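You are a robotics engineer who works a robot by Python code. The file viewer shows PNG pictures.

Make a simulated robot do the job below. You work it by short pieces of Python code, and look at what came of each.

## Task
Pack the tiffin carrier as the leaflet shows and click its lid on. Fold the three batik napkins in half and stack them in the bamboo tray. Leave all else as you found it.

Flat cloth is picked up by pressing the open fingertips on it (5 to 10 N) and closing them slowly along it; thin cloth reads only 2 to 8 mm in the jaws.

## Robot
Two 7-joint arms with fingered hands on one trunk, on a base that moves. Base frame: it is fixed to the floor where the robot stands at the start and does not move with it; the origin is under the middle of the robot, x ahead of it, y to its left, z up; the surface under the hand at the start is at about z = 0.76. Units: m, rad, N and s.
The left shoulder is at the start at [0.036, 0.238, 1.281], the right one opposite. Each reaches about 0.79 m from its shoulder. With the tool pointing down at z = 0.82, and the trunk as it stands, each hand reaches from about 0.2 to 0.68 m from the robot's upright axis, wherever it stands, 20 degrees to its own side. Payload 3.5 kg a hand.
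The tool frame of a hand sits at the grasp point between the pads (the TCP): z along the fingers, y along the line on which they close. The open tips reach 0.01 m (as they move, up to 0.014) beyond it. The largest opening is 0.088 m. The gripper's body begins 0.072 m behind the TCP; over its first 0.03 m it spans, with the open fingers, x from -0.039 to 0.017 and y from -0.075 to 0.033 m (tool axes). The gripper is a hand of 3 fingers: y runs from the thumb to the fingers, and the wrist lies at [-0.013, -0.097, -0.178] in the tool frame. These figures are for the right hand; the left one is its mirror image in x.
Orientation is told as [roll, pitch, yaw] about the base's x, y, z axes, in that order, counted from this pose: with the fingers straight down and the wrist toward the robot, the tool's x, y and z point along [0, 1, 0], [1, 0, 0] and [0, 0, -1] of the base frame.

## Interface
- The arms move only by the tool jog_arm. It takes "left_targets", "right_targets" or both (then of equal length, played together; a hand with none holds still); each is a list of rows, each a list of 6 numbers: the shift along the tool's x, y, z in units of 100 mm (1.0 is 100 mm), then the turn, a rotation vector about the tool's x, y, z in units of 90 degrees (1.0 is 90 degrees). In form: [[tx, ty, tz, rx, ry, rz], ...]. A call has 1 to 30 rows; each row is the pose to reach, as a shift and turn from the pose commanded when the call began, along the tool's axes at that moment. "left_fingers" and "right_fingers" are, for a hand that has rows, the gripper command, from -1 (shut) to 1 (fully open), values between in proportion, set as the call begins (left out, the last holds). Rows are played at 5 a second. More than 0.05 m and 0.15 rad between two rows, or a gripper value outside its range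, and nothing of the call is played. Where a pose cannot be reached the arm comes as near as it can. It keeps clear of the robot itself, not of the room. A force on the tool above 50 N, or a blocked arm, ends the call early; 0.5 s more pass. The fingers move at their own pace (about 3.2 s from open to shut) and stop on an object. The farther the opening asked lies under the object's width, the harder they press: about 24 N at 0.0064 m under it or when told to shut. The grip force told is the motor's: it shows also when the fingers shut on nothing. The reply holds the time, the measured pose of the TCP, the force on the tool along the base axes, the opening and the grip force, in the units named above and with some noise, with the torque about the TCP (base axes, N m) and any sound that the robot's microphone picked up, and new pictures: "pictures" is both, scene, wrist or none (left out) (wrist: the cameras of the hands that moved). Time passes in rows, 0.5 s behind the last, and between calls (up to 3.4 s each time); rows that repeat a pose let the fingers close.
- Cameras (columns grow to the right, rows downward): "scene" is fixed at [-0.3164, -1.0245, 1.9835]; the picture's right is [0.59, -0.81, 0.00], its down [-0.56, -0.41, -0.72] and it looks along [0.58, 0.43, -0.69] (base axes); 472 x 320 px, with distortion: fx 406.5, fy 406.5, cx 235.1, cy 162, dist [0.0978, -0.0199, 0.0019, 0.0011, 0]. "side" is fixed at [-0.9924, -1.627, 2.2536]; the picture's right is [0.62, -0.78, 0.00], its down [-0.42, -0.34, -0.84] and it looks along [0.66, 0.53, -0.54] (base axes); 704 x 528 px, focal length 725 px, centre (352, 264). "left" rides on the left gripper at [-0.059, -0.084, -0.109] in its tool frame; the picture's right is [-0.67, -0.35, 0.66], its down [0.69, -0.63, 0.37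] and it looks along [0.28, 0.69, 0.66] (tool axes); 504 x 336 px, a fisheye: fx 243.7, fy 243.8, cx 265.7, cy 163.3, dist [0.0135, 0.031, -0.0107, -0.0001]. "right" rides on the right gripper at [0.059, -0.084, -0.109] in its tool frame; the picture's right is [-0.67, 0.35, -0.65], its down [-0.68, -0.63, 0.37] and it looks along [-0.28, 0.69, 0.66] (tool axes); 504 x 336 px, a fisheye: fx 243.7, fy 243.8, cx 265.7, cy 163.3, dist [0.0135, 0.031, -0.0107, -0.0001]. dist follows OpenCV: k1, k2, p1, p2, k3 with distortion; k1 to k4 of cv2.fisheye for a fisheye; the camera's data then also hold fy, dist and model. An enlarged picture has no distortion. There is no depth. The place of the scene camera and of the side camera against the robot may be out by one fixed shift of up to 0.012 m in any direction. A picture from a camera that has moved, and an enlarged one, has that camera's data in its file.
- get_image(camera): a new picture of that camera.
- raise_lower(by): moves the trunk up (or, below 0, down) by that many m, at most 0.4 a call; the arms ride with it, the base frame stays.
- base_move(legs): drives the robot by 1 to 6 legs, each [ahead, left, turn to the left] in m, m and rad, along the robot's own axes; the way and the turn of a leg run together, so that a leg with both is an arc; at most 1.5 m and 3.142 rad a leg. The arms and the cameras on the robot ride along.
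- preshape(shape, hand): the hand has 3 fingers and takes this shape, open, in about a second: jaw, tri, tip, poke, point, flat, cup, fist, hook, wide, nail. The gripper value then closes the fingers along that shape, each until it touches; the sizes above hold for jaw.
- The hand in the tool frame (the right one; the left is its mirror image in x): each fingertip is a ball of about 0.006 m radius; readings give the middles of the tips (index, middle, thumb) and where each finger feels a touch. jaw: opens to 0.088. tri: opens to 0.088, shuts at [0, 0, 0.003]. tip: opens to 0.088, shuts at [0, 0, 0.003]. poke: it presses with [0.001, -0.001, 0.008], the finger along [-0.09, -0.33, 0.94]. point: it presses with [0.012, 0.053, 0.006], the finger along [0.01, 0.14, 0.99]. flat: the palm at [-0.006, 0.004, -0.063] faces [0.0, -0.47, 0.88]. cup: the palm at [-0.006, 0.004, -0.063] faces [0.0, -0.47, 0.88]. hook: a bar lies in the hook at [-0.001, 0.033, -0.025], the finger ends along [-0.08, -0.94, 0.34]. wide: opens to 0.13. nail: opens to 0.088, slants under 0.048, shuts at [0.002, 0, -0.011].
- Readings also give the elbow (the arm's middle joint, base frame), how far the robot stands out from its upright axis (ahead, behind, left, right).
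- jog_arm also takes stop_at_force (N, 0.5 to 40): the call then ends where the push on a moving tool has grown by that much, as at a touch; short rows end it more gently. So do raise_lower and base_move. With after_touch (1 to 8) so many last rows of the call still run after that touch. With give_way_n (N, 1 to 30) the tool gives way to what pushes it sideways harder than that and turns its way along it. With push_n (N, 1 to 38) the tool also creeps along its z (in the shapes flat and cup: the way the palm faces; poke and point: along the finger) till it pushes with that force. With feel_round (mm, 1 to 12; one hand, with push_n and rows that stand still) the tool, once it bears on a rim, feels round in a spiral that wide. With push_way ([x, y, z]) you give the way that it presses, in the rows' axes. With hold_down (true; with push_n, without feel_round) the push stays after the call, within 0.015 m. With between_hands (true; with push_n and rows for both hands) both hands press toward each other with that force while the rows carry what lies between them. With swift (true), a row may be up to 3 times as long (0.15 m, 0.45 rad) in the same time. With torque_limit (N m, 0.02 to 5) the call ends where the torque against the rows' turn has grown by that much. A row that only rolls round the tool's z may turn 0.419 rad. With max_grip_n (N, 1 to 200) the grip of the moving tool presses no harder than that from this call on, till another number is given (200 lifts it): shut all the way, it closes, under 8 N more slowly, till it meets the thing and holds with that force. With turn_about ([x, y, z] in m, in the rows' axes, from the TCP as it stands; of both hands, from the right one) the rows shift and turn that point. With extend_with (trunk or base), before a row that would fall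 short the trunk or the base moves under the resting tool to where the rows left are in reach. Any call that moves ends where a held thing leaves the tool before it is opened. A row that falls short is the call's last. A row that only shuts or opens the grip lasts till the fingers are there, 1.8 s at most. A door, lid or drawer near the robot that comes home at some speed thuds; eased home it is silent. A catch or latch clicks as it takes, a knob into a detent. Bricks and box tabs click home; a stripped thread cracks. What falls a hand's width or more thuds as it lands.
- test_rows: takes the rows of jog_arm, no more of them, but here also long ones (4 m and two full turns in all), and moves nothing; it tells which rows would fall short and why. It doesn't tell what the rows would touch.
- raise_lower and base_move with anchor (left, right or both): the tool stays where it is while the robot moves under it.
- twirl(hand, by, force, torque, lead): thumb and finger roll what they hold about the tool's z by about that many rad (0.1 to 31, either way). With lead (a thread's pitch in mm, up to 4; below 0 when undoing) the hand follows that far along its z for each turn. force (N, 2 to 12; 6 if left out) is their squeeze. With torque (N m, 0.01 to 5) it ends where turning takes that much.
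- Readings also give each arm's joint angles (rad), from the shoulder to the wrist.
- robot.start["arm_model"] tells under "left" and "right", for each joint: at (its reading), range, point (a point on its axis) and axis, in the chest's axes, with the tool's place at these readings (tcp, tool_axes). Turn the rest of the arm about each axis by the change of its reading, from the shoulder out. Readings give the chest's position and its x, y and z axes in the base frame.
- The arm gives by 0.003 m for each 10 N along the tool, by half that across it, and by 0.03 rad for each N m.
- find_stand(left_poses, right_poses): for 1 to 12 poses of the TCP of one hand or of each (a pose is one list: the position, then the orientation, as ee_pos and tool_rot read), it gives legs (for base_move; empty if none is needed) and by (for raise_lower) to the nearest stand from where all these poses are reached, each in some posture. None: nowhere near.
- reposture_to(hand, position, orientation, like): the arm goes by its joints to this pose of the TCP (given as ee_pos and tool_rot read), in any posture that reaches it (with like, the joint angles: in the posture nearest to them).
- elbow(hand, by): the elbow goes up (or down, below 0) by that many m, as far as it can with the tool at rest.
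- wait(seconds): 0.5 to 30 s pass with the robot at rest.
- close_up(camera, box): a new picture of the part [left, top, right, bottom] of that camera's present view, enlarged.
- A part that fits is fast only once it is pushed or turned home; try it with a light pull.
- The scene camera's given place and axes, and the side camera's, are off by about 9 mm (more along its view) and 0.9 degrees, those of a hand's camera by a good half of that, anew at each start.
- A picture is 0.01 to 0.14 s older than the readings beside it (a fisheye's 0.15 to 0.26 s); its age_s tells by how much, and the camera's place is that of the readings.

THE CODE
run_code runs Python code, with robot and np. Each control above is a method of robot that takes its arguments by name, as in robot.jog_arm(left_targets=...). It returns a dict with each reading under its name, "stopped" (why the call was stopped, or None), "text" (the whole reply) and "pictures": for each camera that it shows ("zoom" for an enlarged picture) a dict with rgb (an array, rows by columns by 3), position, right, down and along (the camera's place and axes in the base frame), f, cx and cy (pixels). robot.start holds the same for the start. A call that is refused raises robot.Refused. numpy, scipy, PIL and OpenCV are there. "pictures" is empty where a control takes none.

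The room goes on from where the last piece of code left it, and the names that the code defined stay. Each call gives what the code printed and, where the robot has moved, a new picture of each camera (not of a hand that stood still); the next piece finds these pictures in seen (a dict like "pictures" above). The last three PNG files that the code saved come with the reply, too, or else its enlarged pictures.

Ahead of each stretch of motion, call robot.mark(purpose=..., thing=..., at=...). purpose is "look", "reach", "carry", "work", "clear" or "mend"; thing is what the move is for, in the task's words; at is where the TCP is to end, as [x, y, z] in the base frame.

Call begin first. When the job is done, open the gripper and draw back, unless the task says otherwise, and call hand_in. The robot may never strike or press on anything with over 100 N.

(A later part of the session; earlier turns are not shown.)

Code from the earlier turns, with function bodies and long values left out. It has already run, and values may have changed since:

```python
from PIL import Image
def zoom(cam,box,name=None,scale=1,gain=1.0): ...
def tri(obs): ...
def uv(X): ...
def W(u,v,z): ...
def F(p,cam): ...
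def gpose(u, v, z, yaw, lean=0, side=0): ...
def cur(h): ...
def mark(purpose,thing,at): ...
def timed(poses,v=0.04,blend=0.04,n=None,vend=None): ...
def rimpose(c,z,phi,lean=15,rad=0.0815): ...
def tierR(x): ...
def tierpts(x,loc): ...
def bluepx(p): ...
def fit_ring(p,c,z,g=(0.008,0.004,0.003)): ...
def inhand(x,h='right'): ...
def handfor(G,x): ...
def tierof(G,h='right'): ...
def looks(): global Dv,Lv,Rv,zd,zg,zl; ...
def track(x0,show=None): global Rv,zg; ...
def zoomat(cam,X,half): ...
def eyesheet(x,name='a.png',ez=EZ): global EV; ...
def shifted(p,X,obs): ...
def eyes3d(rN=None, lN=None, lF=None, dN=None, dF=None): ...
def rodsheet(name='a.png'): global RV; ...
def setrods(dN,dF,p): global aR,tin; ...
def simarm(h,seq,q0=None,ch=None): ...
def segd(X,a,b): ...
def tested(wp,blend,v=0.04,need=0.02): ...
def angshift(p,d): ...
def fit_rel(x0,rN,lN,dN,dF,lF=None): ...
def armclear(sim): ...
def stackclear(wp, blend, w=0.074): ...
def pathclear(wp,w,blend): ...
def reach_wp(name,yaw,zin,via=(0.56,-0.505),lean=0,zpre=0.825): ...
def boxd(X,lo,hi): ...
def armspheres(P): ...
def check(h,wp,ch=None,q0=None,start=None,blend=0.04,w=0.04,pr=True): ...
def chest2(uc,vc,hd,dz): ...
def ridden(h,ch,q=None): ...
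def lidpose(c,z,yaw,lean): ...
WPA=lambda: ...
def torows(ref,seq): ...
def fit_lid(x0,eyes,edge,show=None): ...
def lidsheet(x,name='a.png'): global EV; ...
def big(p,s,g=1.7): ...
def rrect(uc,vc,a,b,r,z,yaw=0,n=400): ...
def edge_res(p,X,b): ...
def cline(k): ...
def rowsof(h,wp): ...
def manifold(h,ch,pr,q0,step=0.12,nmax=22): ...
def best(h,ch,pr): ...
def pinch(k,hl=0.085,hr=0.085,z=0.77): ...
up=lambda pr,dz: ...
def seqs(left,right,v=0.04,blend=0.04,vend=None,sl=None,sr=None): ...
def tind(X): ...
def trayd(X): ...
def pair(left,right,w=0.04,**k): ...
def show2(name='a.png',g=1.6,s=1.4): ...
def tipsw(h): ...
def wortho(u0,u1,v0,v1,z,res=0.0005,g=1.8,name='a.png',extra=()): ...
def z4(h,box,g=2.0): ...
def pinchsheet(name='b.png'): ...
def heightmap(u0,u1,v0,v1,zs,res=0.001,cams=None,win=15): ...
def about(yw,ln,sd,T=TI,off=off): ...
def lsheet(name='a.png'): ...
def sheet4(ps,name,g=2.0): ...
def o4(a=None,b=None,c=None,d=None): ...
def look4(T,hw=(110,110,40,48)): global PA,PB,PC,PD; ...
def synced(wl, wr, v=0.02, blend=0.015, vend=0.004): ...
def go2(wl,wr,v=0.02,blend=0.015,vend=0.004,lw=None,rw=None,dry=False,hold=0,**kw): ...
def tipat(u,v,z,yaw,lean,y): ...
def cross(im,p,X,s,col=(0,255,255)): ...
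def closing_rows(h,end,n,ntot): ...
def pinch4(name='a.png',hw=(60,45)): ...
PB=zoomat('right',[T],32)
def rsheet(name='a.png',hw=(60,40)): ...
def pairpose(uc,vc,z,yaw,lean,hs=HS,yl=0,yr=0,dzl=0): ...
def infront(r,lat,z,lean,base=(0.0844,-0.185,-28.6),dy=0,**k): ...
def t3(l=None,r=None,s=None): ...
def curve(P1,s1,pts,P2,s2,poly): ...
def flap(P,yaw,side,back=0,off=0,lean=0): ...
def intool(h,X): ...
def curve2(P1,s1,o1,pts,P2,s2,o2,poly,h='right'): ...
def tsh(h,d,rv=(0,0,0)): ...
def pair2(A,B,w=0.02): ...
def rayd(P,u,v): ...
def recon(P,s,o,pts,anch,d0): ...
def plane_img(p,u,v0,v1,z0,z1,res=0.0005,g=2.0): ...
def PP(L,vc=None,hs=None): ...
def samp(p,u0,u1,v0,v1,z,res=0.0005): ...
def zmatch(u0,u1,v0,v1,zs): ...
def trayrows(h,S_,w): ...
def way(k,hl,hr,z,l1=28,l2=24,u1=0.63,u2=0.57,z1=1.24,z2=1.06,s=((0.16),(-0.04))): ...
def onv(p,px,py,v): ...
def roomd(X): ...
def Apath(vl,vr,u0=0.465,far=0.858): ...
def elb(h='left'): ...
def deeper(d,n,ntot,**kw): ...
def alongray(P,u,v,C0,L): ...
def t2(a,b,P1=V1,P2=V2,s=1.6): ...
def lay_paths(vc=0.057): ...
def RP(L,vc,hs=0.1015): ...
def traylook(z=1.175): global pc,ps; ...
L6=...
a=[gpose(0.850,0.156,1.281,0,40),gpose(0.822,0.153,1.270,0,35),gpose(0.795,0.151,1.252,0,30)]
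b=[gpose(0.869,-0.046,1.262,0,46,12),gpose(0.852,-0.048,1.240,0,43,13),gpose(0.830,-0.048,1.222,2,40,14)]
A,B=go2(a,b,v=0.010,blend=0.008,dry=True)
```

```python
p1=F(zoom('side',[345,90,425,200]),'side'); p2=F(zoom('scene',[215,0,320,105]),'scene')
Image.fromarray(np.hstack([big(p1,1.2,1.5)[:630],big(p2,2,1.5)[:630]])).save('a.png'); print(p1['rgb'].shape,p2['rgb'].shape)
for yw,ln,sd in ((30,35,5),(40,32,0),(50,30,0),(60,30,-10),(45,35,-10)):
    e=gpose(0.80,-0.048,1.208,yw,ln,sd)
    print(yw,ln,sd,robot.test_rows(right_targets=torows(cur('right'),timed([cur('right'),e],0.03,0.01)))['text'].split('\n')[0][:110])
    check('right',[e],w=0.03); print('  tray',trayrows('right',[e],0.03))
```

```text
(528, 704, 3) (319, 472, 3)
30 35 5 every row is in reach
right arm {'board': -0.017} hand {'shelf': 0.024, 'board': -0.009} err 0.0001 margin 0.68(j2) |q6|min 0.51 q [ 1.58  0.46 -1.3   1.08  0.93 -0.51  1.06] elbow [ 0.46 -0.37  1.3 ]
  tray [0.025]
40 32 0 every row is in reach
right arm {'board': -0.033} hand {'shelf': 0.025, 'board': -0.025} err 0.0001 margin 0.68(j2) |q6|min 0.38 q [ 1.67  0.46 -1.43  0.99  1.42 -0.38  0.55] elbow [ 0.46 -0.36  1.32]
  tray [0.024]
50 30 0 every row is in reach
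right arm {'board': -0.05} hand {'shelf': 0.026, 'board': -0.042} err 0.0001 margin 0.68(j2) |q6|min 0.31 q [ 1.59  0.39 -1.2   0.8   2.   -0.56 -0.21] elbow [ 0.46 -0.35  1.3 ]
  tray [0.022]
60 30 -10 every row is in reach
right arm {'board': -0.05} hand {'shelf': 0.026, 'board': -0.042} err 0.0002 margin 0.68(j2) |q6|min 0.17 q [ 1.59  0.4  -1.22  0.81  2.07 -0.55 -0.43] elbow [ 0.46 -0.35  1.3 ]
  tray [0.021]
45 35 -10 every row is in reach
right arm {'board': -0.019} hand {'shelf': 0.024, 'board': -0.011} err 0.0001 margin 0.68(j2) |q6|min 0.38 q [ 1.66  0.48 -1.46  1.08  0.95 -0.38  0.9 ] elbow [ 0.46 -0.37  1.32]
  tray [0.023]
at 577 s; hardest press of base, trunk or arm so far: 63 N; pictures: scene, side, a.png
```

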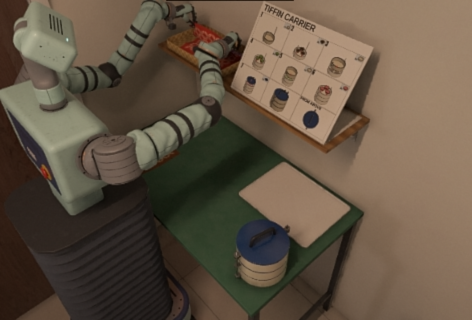

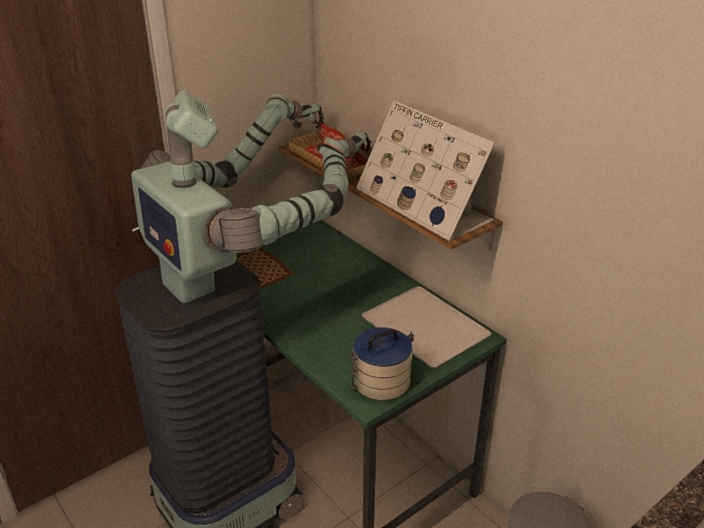

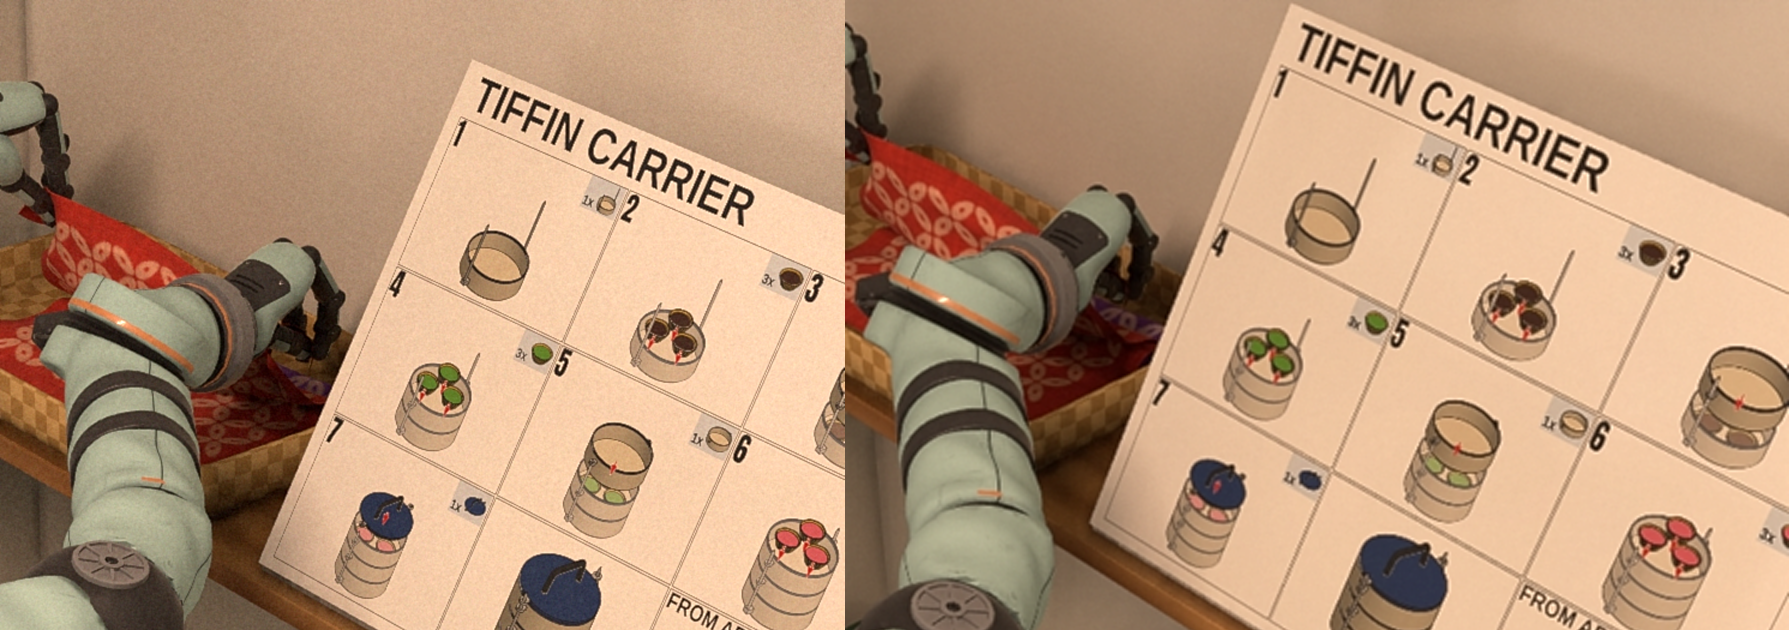

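```python
TL=tri([(p1,472/1.2,60/1.2),(p2,446/2,3/2),(PB,(1103-706)/1.4,394/1.4)]); BLb=tri([(p1,259/1.2,563/1.2),(p2,245/2,523/2),(PB,(1030-706)/1.4,605/1.4)])
print(uv(TL[0]),TL[1],uv(BLb[0]),BLb[1])
b0=uv(BLb[0]); b1=uv(TL[0])
def boardd(X):
    d=np.array([b1[0]-b0[0],b1[2]-b0[2]]); n=np.linalg.norm(d); d=d/n; nn=np.array([-d[1],d[0]])
    P=np.c_[X[:,0]-b0[0],X[:,2]-b0[2]]; s=P@d; t=P@nn
    return np.linalg.norm(np.c_[np.maximum(np.maximum(-s,s-n),0),np.maximum(t,0),np.maximum(X[:,1]-max(b0[1],b1[1]),0)],axis=1)
_roomd=roomd
def roomd(X):
    r=_roomd(X); r['board']=boardd(X); return r
for yw,ln,sd in ((30,35,5),(40,32,0),(45,35,-10),(40,38,-5)):
    e=gpose(0.80,-0.048,1.208,yw,ln,sd); print(yw,ln,sd); check('right',[e],w=0.03)
```

```text
[ 0.8491 -0.1644  1.4217] [0.0005, 0.0003, 0.0007] [ 0.6992 -0.1656  1.1636] [0.0008, 0.001, 0.0018]
30 35 5
right arm {'board': 0.053} hand {'shelf': 0.024, 'board': 0.026} err 0.0001 margin 0.68(j2) |q6|min 0.51 q [ 1.58  0.46 -1.3   1.08  0.93 -0.51  1.06] elbow [ 0.46 -0.37  1.3 ]
40 32 0
right arm {'board': 0.045} hand {'shelf': 0.025, 'board': 0.019} err 0.0001 margin 0.68(j2) |q6|min 0.38 q [ 1.67  0.46 -1.43  0.99  1.42 -0.38  0.55] elbow [ 0.46 -0.36  1.32]
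45 35 -10
right arm {'board': 0.052} hand {'shelf': 0.024, 'board': 0.028} err 0.0001 margin 0.68(j2) |q6|min 0.38 q [ 1.66  0.48 -1.46  1.08  0.95 -0.38  0.9 ] elbow [ 0.46 -0.37  1.32]
40 38 -5
right arm {'shelf': 0.078, 'board': 0.051} hand {'shelf': 0.024, 'board': 0.026} err 0.0001 margin 0.68(j2) |q6|min 0.41 q [ 1.6   0.48 -1.38  1.11  0.78 -0.41  1.07] elbow [ 0.46 -0.38  1.31]
at 577 s; hardest press of base, trunk or arm so far: 63 N; pictures: none, as the robot has not moved
```

```python
a=[gpose(0.770,0.150,1.238,0,26),gpose(0.754,0.149,1.210,0,22)]
b=[gpose(0.812,-0.048,1.217,22,38,4),gpose(0.797,-0.048,1.209,38,36,-5)]
check('left',a,w=0.01,blend=0.01); check('right',b,w=0.01,blend=0.01)
A,B=go2(a,b,v=0.02,blend=0.02,dry=True)
print(trayrows('left',A,0.03).min(),trayrows('right',B,0.03).min()); pair2(A,B)
mark('work','red batik napkin',a[-1][0])
go2(a,b,v=0.02,blend=0.02)
traylook(); wortho(0.70,0.91,-0.12,0.24,1.180)
```

```text
left arm {'lwall': 0.065, 'frame': 0.053} hand {'shelf': 0.034} err 0.0001 margin 0.83(j2) |q6|min 1.57 q [ 0.9   0.43  0.07  1.63  0.83 -1.77  0.73] elbow [0.41 0.2  1.13]
right arm {'board': 0.058} hand {'shelf': 0.031, 'board': 0.034} err 0.0001 margin 0.68(j2) |q6|min 0.51 q [ 1.59  0.47 -1.32  1.12  0.84 -0.51  1.03] elbow [ 0.46 -0.37  1.3 ]
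11 rows; span 0.202 0.204
every row is in reach
0.023 0.025
hand gap [0.089 0.095 0.102 0.109 0.115 0.121 0.126 0.13  0.133 0.135 0.136]
t 579.6 stopped: None
  left [0.7536 0.1487 1.2106] yaw,lean,side [-0.1 21.9  0.1] F [-0.7  0.6  0.7] T [-0.04  0.01 -0.1 ] open 0.0 grip 12.4 elbow [0.4  0.2  1.13] q [ 0.9   0.44  0.08  1.63  0.84 -1.78  0.73]
  right [ 0.7974 -0.0483  1.21  ] yaw,lean,side [37.6 36.  -4.4] F [ 2.6  0.2 -1.3] T [-0.02  0.22  0.1 ] open 0.0 grip 12.3 elbow [ 0.46 -0.38  1.31] q [ 1.6   0.48 -1.33  1.12  0.86 -0.52  1.04]
  > left joints allow a turn about the tool's z of: [1.92, -2.269]
  > right joints allow a turn about the tool's z of: [1.571, -0.175]
  > hardest press of base, trunk or arm so far: 63 N
  > stops so far: 1
at 580 s; hardest press of base, trunk or arm so far: 63 N; pictures: scene, right, left, side, b.png, c.png, a.png
```

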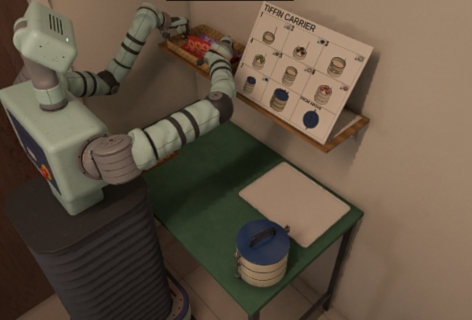

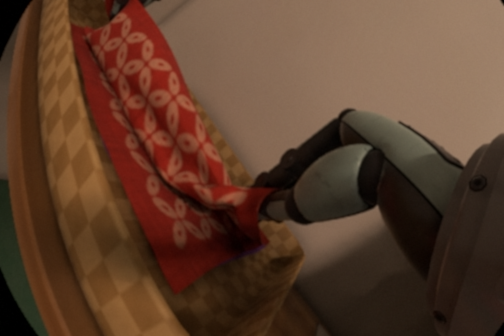

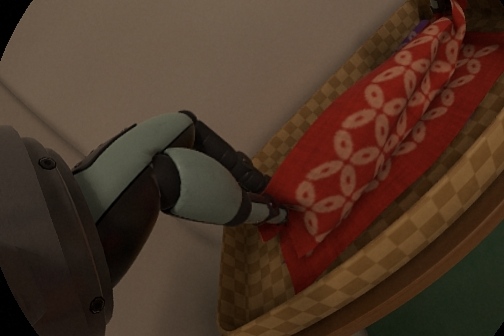

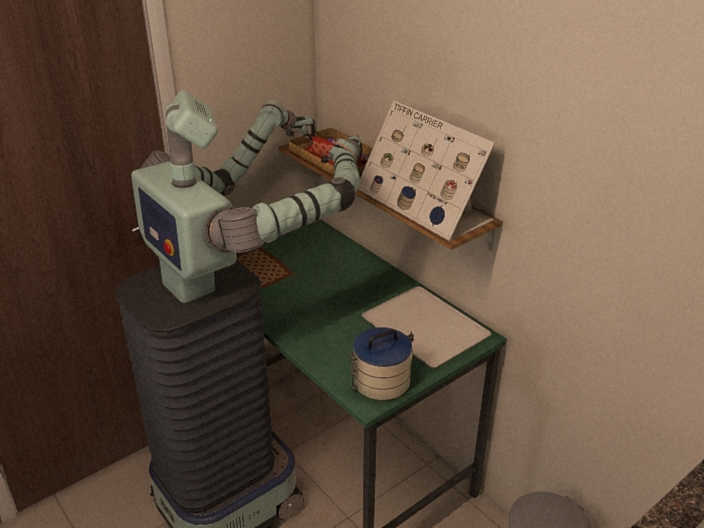

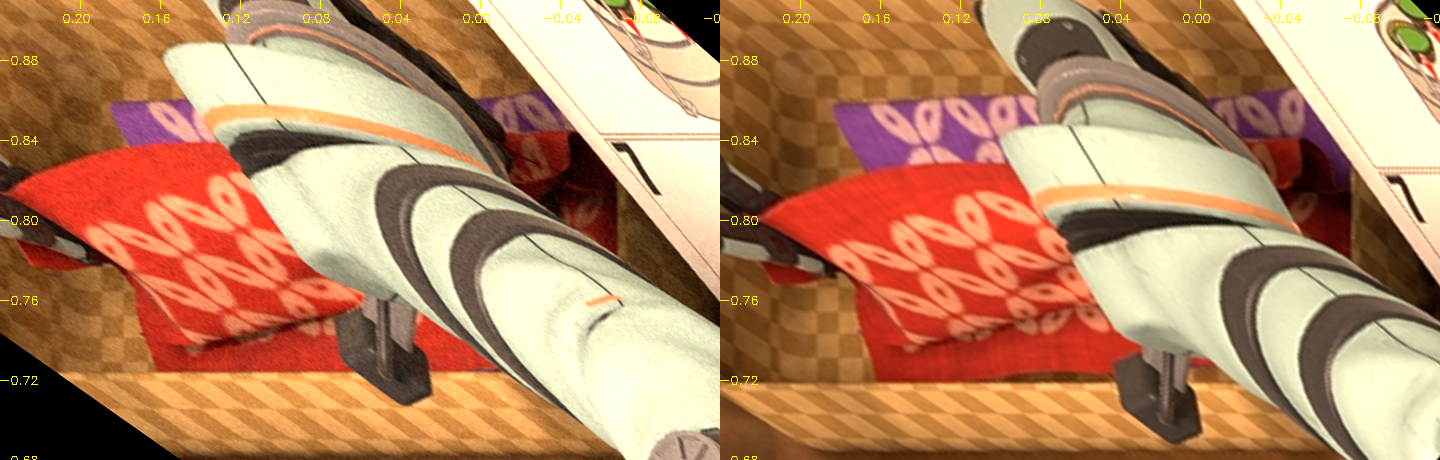

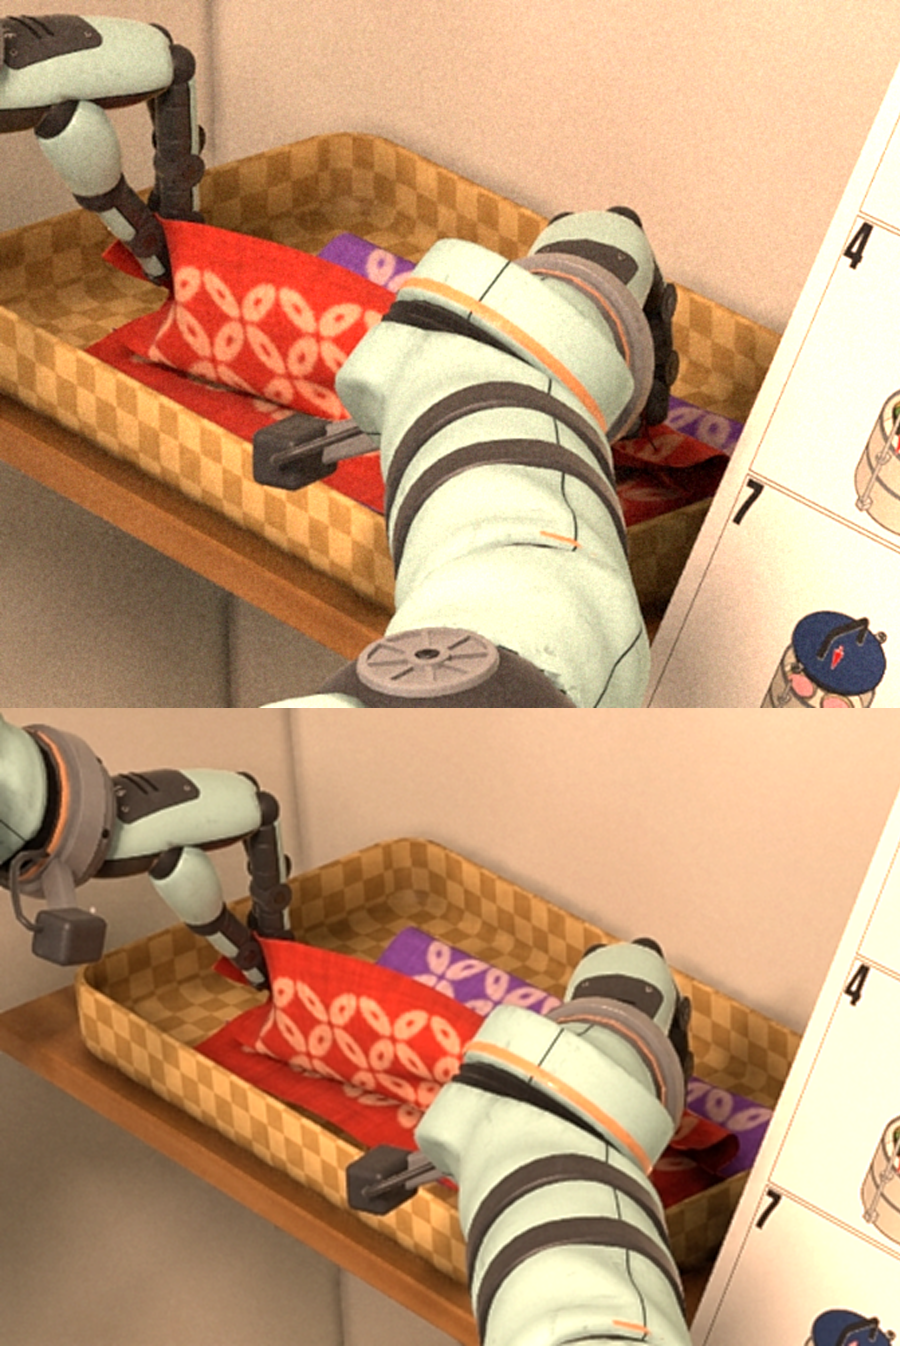

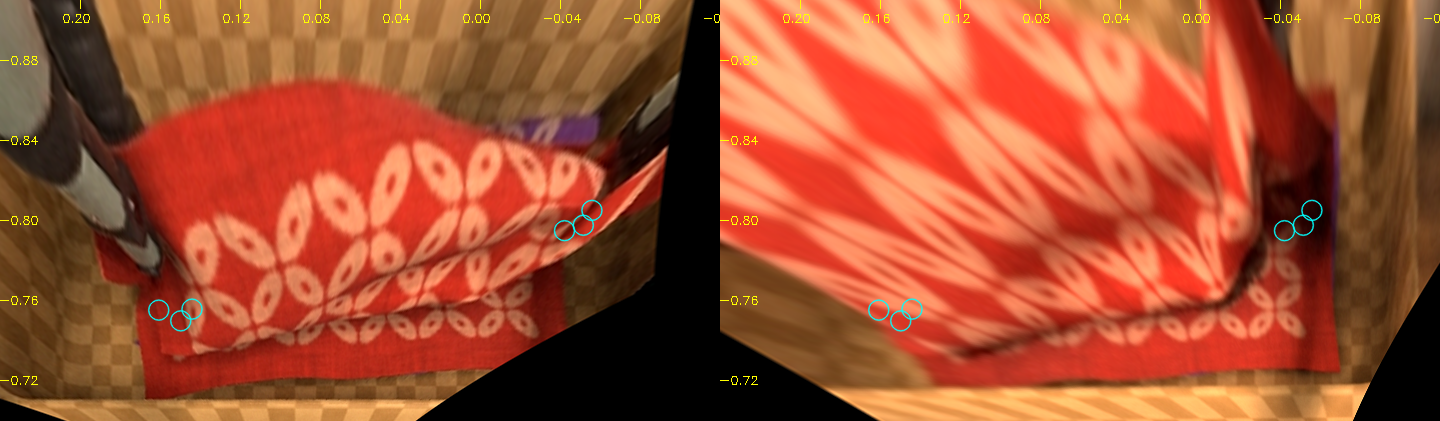

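```python
a=[gpose(0.775,0.151,1.245,0,32),gpose(0.800,0.152,1.250,0,38),gpose(0.792,0.152,1.208,0,40)]
b=[gpose(0.812,-0.048,1.228,34,38,-3),gpose(0.830,-0.048,1.228,30,40,0),gpose(0.820,-0.048,1.207,30,41,0)]
check('left',a,w=0.03,blend=0.01); check('right',b,w=0.03,blend=0.01)
A,B=go2(a,b,v=0.012,blend=0.008,dry=True)
print(trayrows('left',A,0.03),trayrows('right',B,0.03))
for u,z,ln in ((0.77,1.208,36),(0.75,1.21,28),(0.735,1.215,20)): print(u,z,ln,trayrows('left',[gpose(u,0.152,z,0,ln)],0.03))
```

```text
left arm {'lwall': 0.055, 'frame': 0.033} hand {'shelf': 0.023} err 0.0001 margin 0.84(j2) |q6|min 1.20 q [ 0.79  0.45  0.01  1.61  0.54 -1.2   0.58] elbow [0.38 0.22 1.1 ]
right arm {'shelf': 0.067, 'board': 0.04} hand {'shelf': 0.022, 'board': 0.02} err 0.0002 margin 0.79(j2) |q6|min 0.48 q [ 1.51  0.4  -1.2   1.02  0.6  -0.51  1.18] elbow [ 0.46 -0.36  1.28]
13 rows; span 0.202 0.203
every row is in reach
[0.027 0.035 0.042 0.05  0.057 0.063 0.068 0.069 0.059 0.048 0.039 0.032 0.03 ] [0.027 0.03  0.032 0.035 0.037 0.038 0.038 0.037 0.033 0.029 0.026 0.024 0.023]
0.77 1.208 36 [0.022]
0.75 1.21 28 [0.017]
0.735 1.215 20 [0.012]
at 580 s; hardest press of base, trunk or arm so far: 63 N; pictures: scene, side
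```

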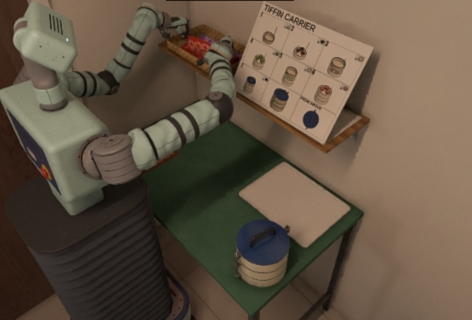

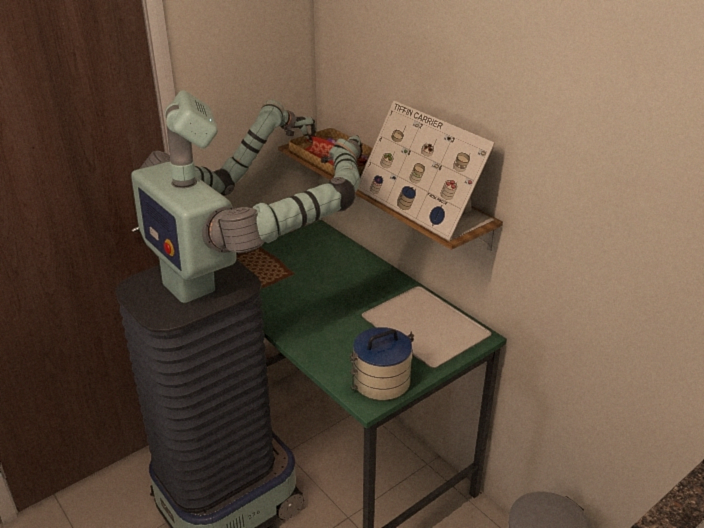

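```python
mark('mend','red batik napkin',a[-1][0])
go2(a,b,v=0.012,blend=0.008)
elb('left')
traylook(); wortho(0.70,0.91,-0.12,0.24,1.180)
```

```text
t 582.6 stopped: None
  left [0.7922 0.1522 1.208 ] yaw,lean,side [ 0.4 40.  -0.5] F [0.6 0.4 1. ] T [-0.06  0.12 -0.05] open 0.0 grip 12.2 elbow [0.38 0.21 1.1 ] q [ 0.79  0.45  0.02  1.61  0.55 -1.2   0.58]
  right [ 0.8199 -0.048   1.2068] yaw,lean,side [30.3 40.8 -0.2] F [1.9 0.6 0.3] T [-0.16  0.2   0.09] open 0.0 grip 12.1 elbow [ 0.46 -0.36  1.27] q [ 1.51  0.39 -1.19  1.03  0.61 -0.52  1.17]
  > left joints allow a turn about the tool's z of: [2.269, -2.443]
  > right joints allow a turn about the tool's z of: [1.396, -0.349]
  > hardest press of base, trunk or arm so far: 63 N
  > stops so far: 1
left elbow [0.383 0.216 1.103] {'lwall': 0.055, 'frame': 0.033}
at 583 s; hardest press of base, trunk or arm so far: 63 N; pictures: scene, right, left, side, b.png, c.png, a.png
```

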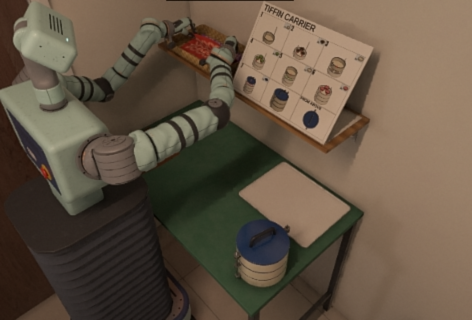

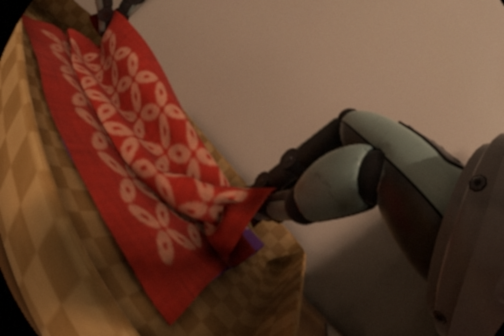

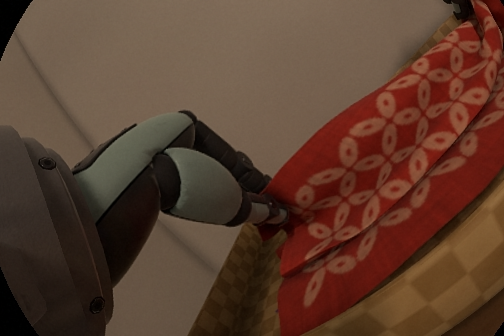

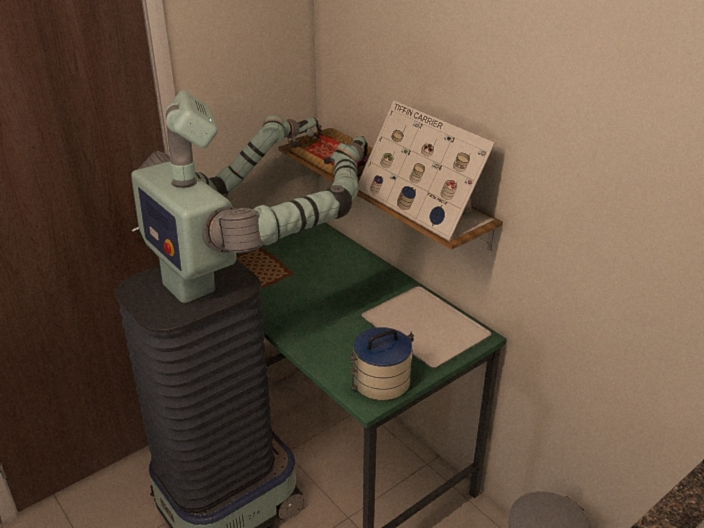

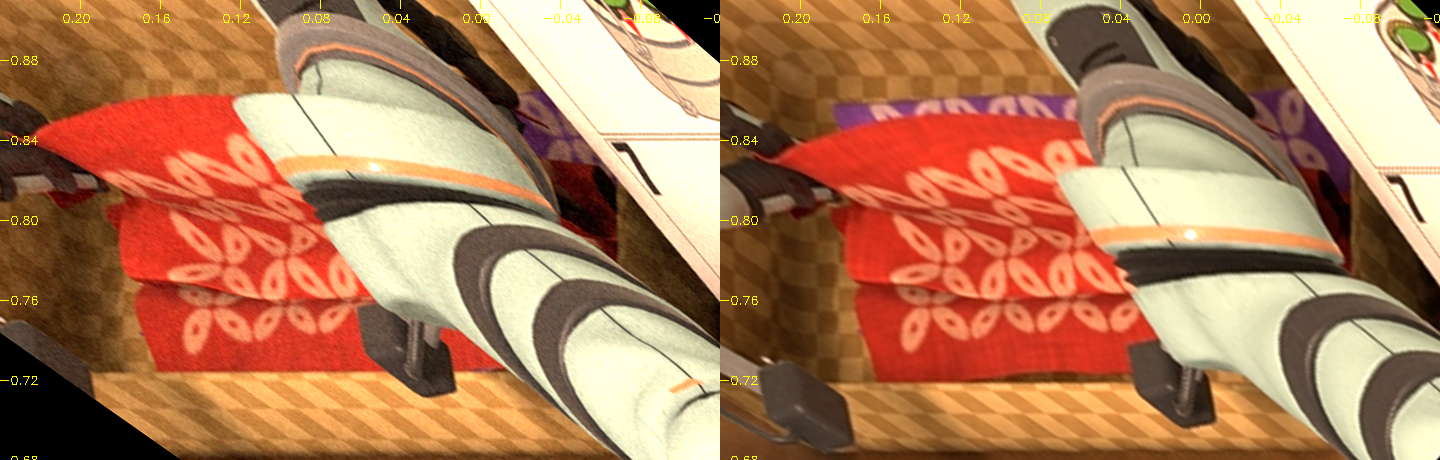

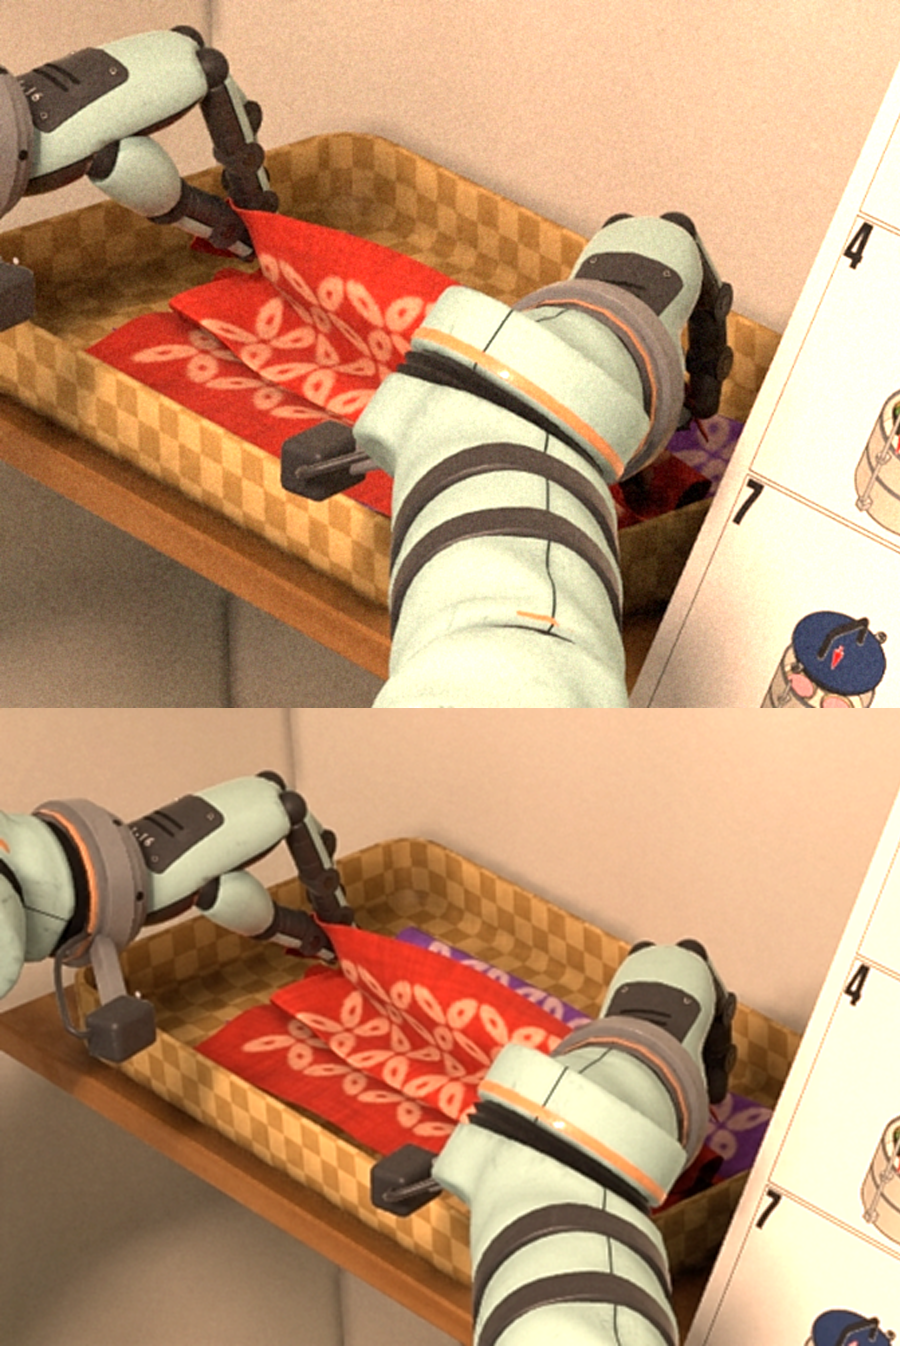

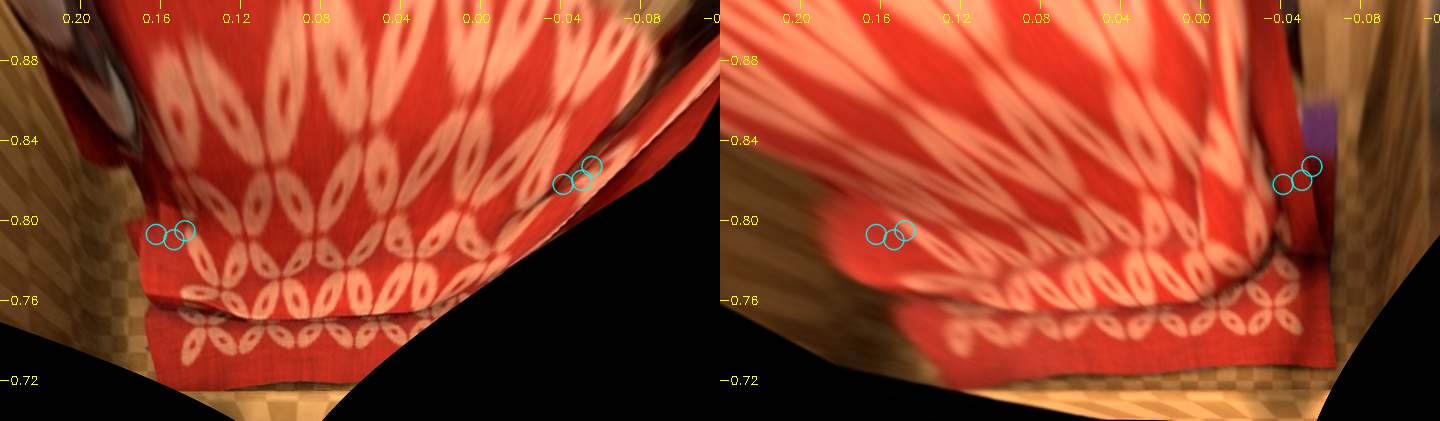

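```python
a=[gpose(0.805,0.153,1.262,0,40),gpose(0.838,0.156,1.302,0,41),gpose(0.862,0.158,1.303,0,42),gpose(0.852,0.156,1.279,0,40),gpose(0.824,0.153,1.266,0,38),gpose(0.797,0.152,1.243,0,37)]
b=[gpose(0.826,-0.047,1.252,22,43,4),gpose(0.850,-0.045,1.290,10,46,9),gpose(0.869,-0.044,1.293,4,47,11),gpose(0.869,-0.046,1.262,6,46,11),gpose(0.852,-0.048,1.240,14,44,8),gpose(0.828,-0.048,1.222,26,42,3)]
check('left',a,w=0.01,blend=0.008); check('right',b,w=0.01,blend=0.008)
A,B=go2(a,b,v=0.016,blend=0.006,dry=True)
print(trayrows('left',A,0.01).min(),trayrows('right',B,0.01).min())
```

```text
left arm {'lwall': 0.057, 'frame': 0.036} hand {'bwall': 0.035, 'shelf': 0.036} err 0.0002 margin 0.85(j2) |q6|min 1.11 q [ 0.91  0.46  0.04  1.55  0.63 -1.34  0.59] elbow [0.41 0.21 1.13]
right arm {'shelf': 0.073, 'board': 0.042} hand {'bwall': 0.02, 'shelf': 0.035, 'board': 0.021} err 0.0002 margin 0.56(j2) |q6|min 0.52 q [ 1.52  0.38 -1.17  0.98  0.6  -0.52  1.21] elbow [ 0.46 -0.35  1.28]
18 rows; span 0.201 0.204
every row is in reach
0.038 0.03
at 583 s; hardest press of base, trunk or arm so far: 63 N; pictures: scene, side
```

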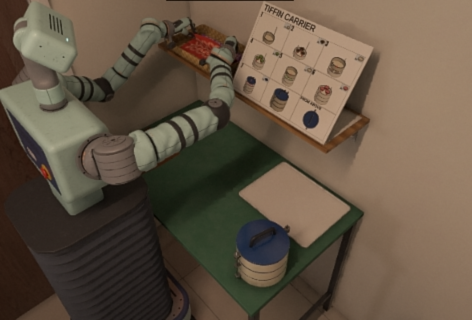

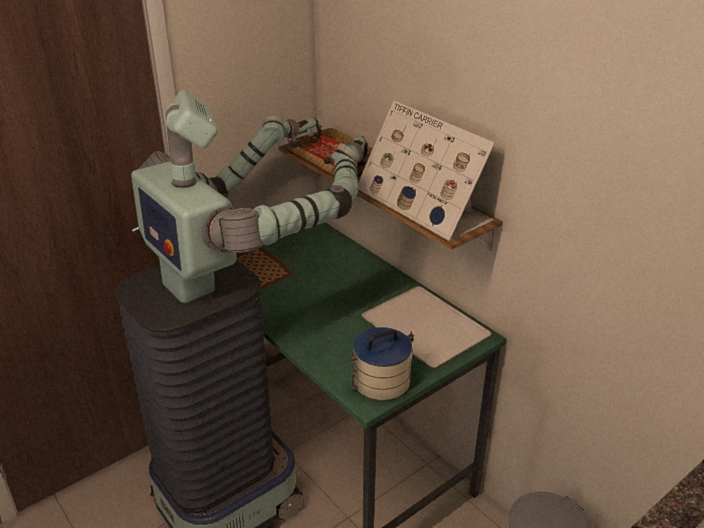

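```python
mark('mend','red batik napkin',a[2][0])
go2(a[:3],b[:3],v=0.016,blend=0.01)
traylook()
```

```text
t 586.2 stopped: None
  left [0.8622 0.1577 1.3032] yaw,lean,side [-0.3 42.3  0.3] F [ 1.4  1.  -0.9] T [-0.1  -0.13 -0.15] open 0.0 grip 12.3 elbow [0.44 0.2  1.2 ] q [ 1.14  0.5   0.    1.19  0.58 -1.08  0.46]
  right [ 0.8687 -0.0442  1.2929] yaw,lean,side [ 4.3 47.3 10.6] F [ 0.6  2.  -0.6] T [-0.2   0.09 -0.32] open 0.0 grip 12.1 elbow [ 0.45 -0.28  1.31] q [ 1.67  0.15 -1.03  0.61  0.38 -0.68  1.47]
  > left joints allow a turn about the tool's z of: [1.047, -1.571]
  > right joints allow a turn about the tool's z of: [0.349, -0.349]
  > hardest press of base, trunk or arm so far: 63 N
  > stops so far: 1
at 586 s; hardest press of base, trunk or arm so far: 63 N; pictures: scene, right, left, side, b.png, c.png
```

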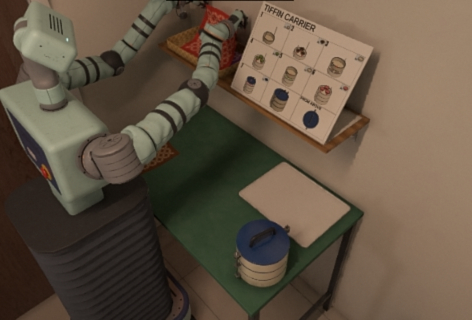

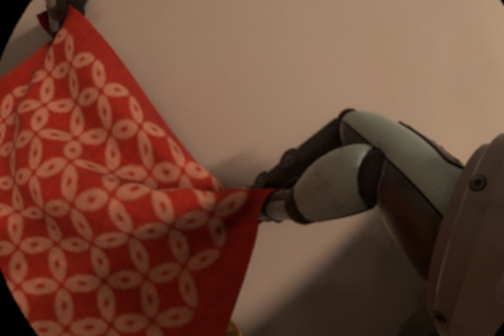

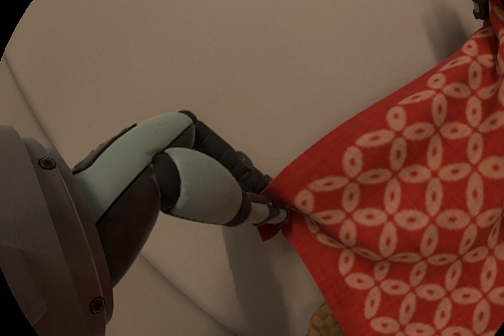

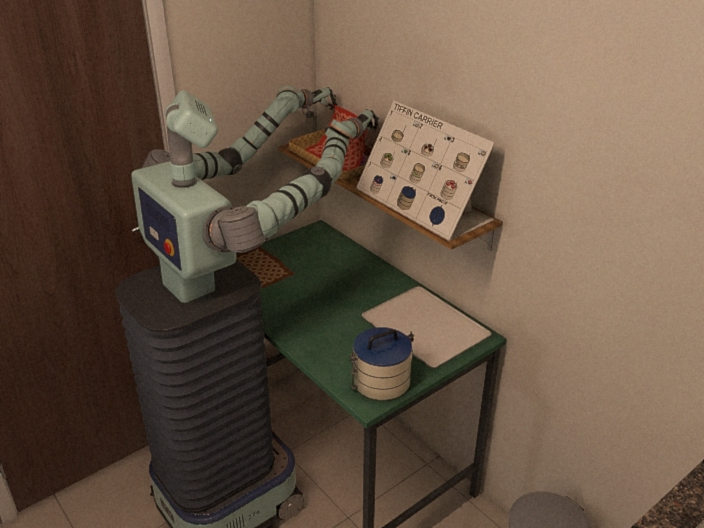

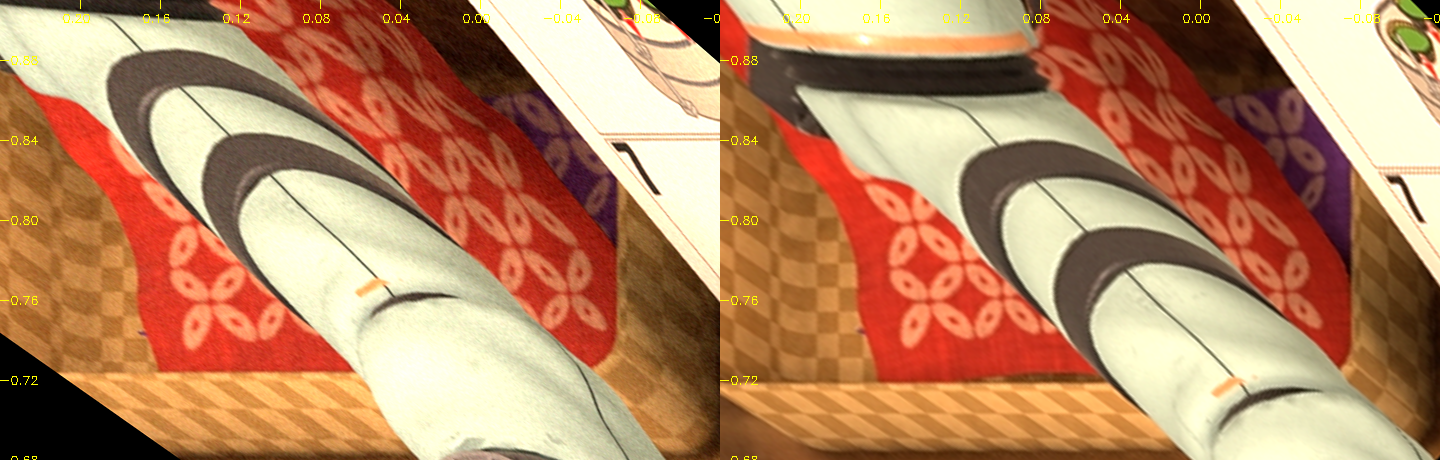

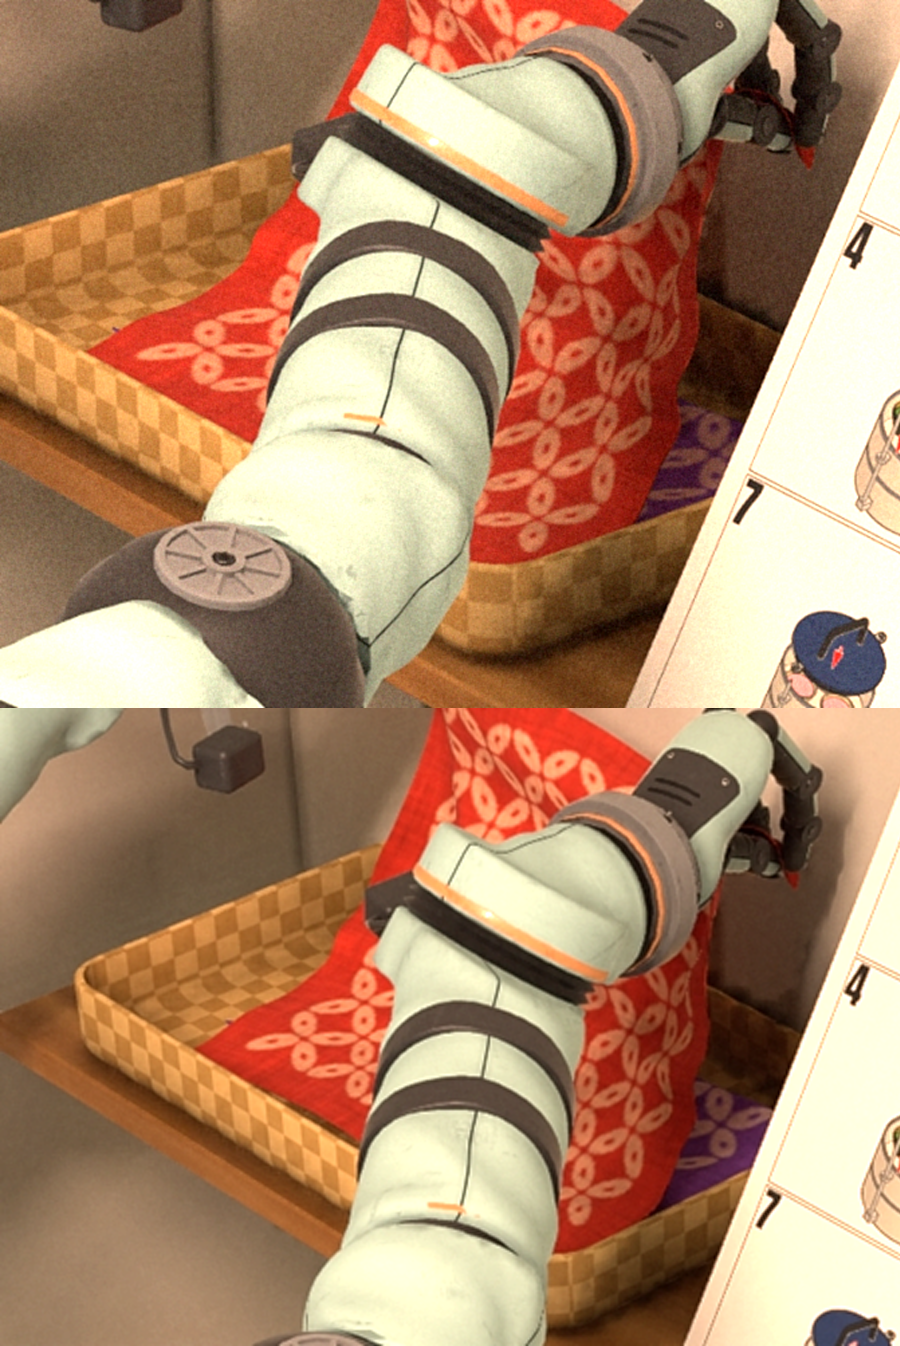

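```python
a=[gpose(0.858,0.156,1.273,0,41),gpose(0.830,0.153,1.256,0,39),gpose(0.800,0.152,1.238,0,38)]
b=[gpose(0.869,-0.046,1.259,6,46,11),gpose(0.853,-0.048,1.238,14,44,8),gpose(0.830,-0.048,1.220,26,42,3)]
check('left',a,w=0.01,blend=0.008); check('right',b,w=0.01,blend=0.008)
mark('work','red batik napkin',a[-1][0])
go2(a,b,v=0.010,blend=0.008)
traylook(); wortho(0.70,0.91,-0.12,0.24,1.180)
```

```text
left arm {'lwall': 0.06, 'frame': 0.046} hand {'bwall': 0.03} err 0.0001 margin 0.86(j2) |q6|min 1.07 q [ 0.89  0.45  0.03  1.55  0.6  -1.3   0.58] elbow [0.4  0.21 1.13]
right arm {'shelf': 0.075, 'board': 0.039} hand {'bwall': 0.02, 'shelf': 0.041, 'board': 0.02} err 0.0001 margin 0.56(j2) |q6|min 0.51 q [ 1.53  0.37 -1.18  0.96  0.59 -0.51  1.22] elbow [ 0.46 -0.35  1.28]
t 589.9 stopped: None
  left [0.7993 0.1515 1.2383] yaw,lean,side [ 0.  37.9  0.1] F [ 0.7 -0.1  0.1] T [ 0.08 -0.   -0.14] open 0.0 grip 11.7 elbow [0.4  0.21 1.13] q [ 0.89  0.46  0.04  1.56  0.61 -1.31  0.58]
  right [ 0.8294 -0.0471  1.2205] yaw,lean,side [25.4 42.2  3.8] F [ 0.5  0.9 -0.2] T [-0.03  0.14 -0.1 ] open 0.0 grip 12.7 elbow [ 0.46 -0.35  1.28] q [ 1.53  0.37 -1.18  0.97  0.58 -0.52  1.25]
  > left joints allow a turn about the tool's z of: [1.92, -2.269]
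  > right joints allow a turn about the tool's z of: [1.222, -0.349]
  > hardest press of base, trunk or arm so far: 63 N
  > stops so far: 1
at 590 s; hardest press of base, trunk or arm so far: 63 N; pictures: scene, right, left, side, b.png, c.png, a.png
```

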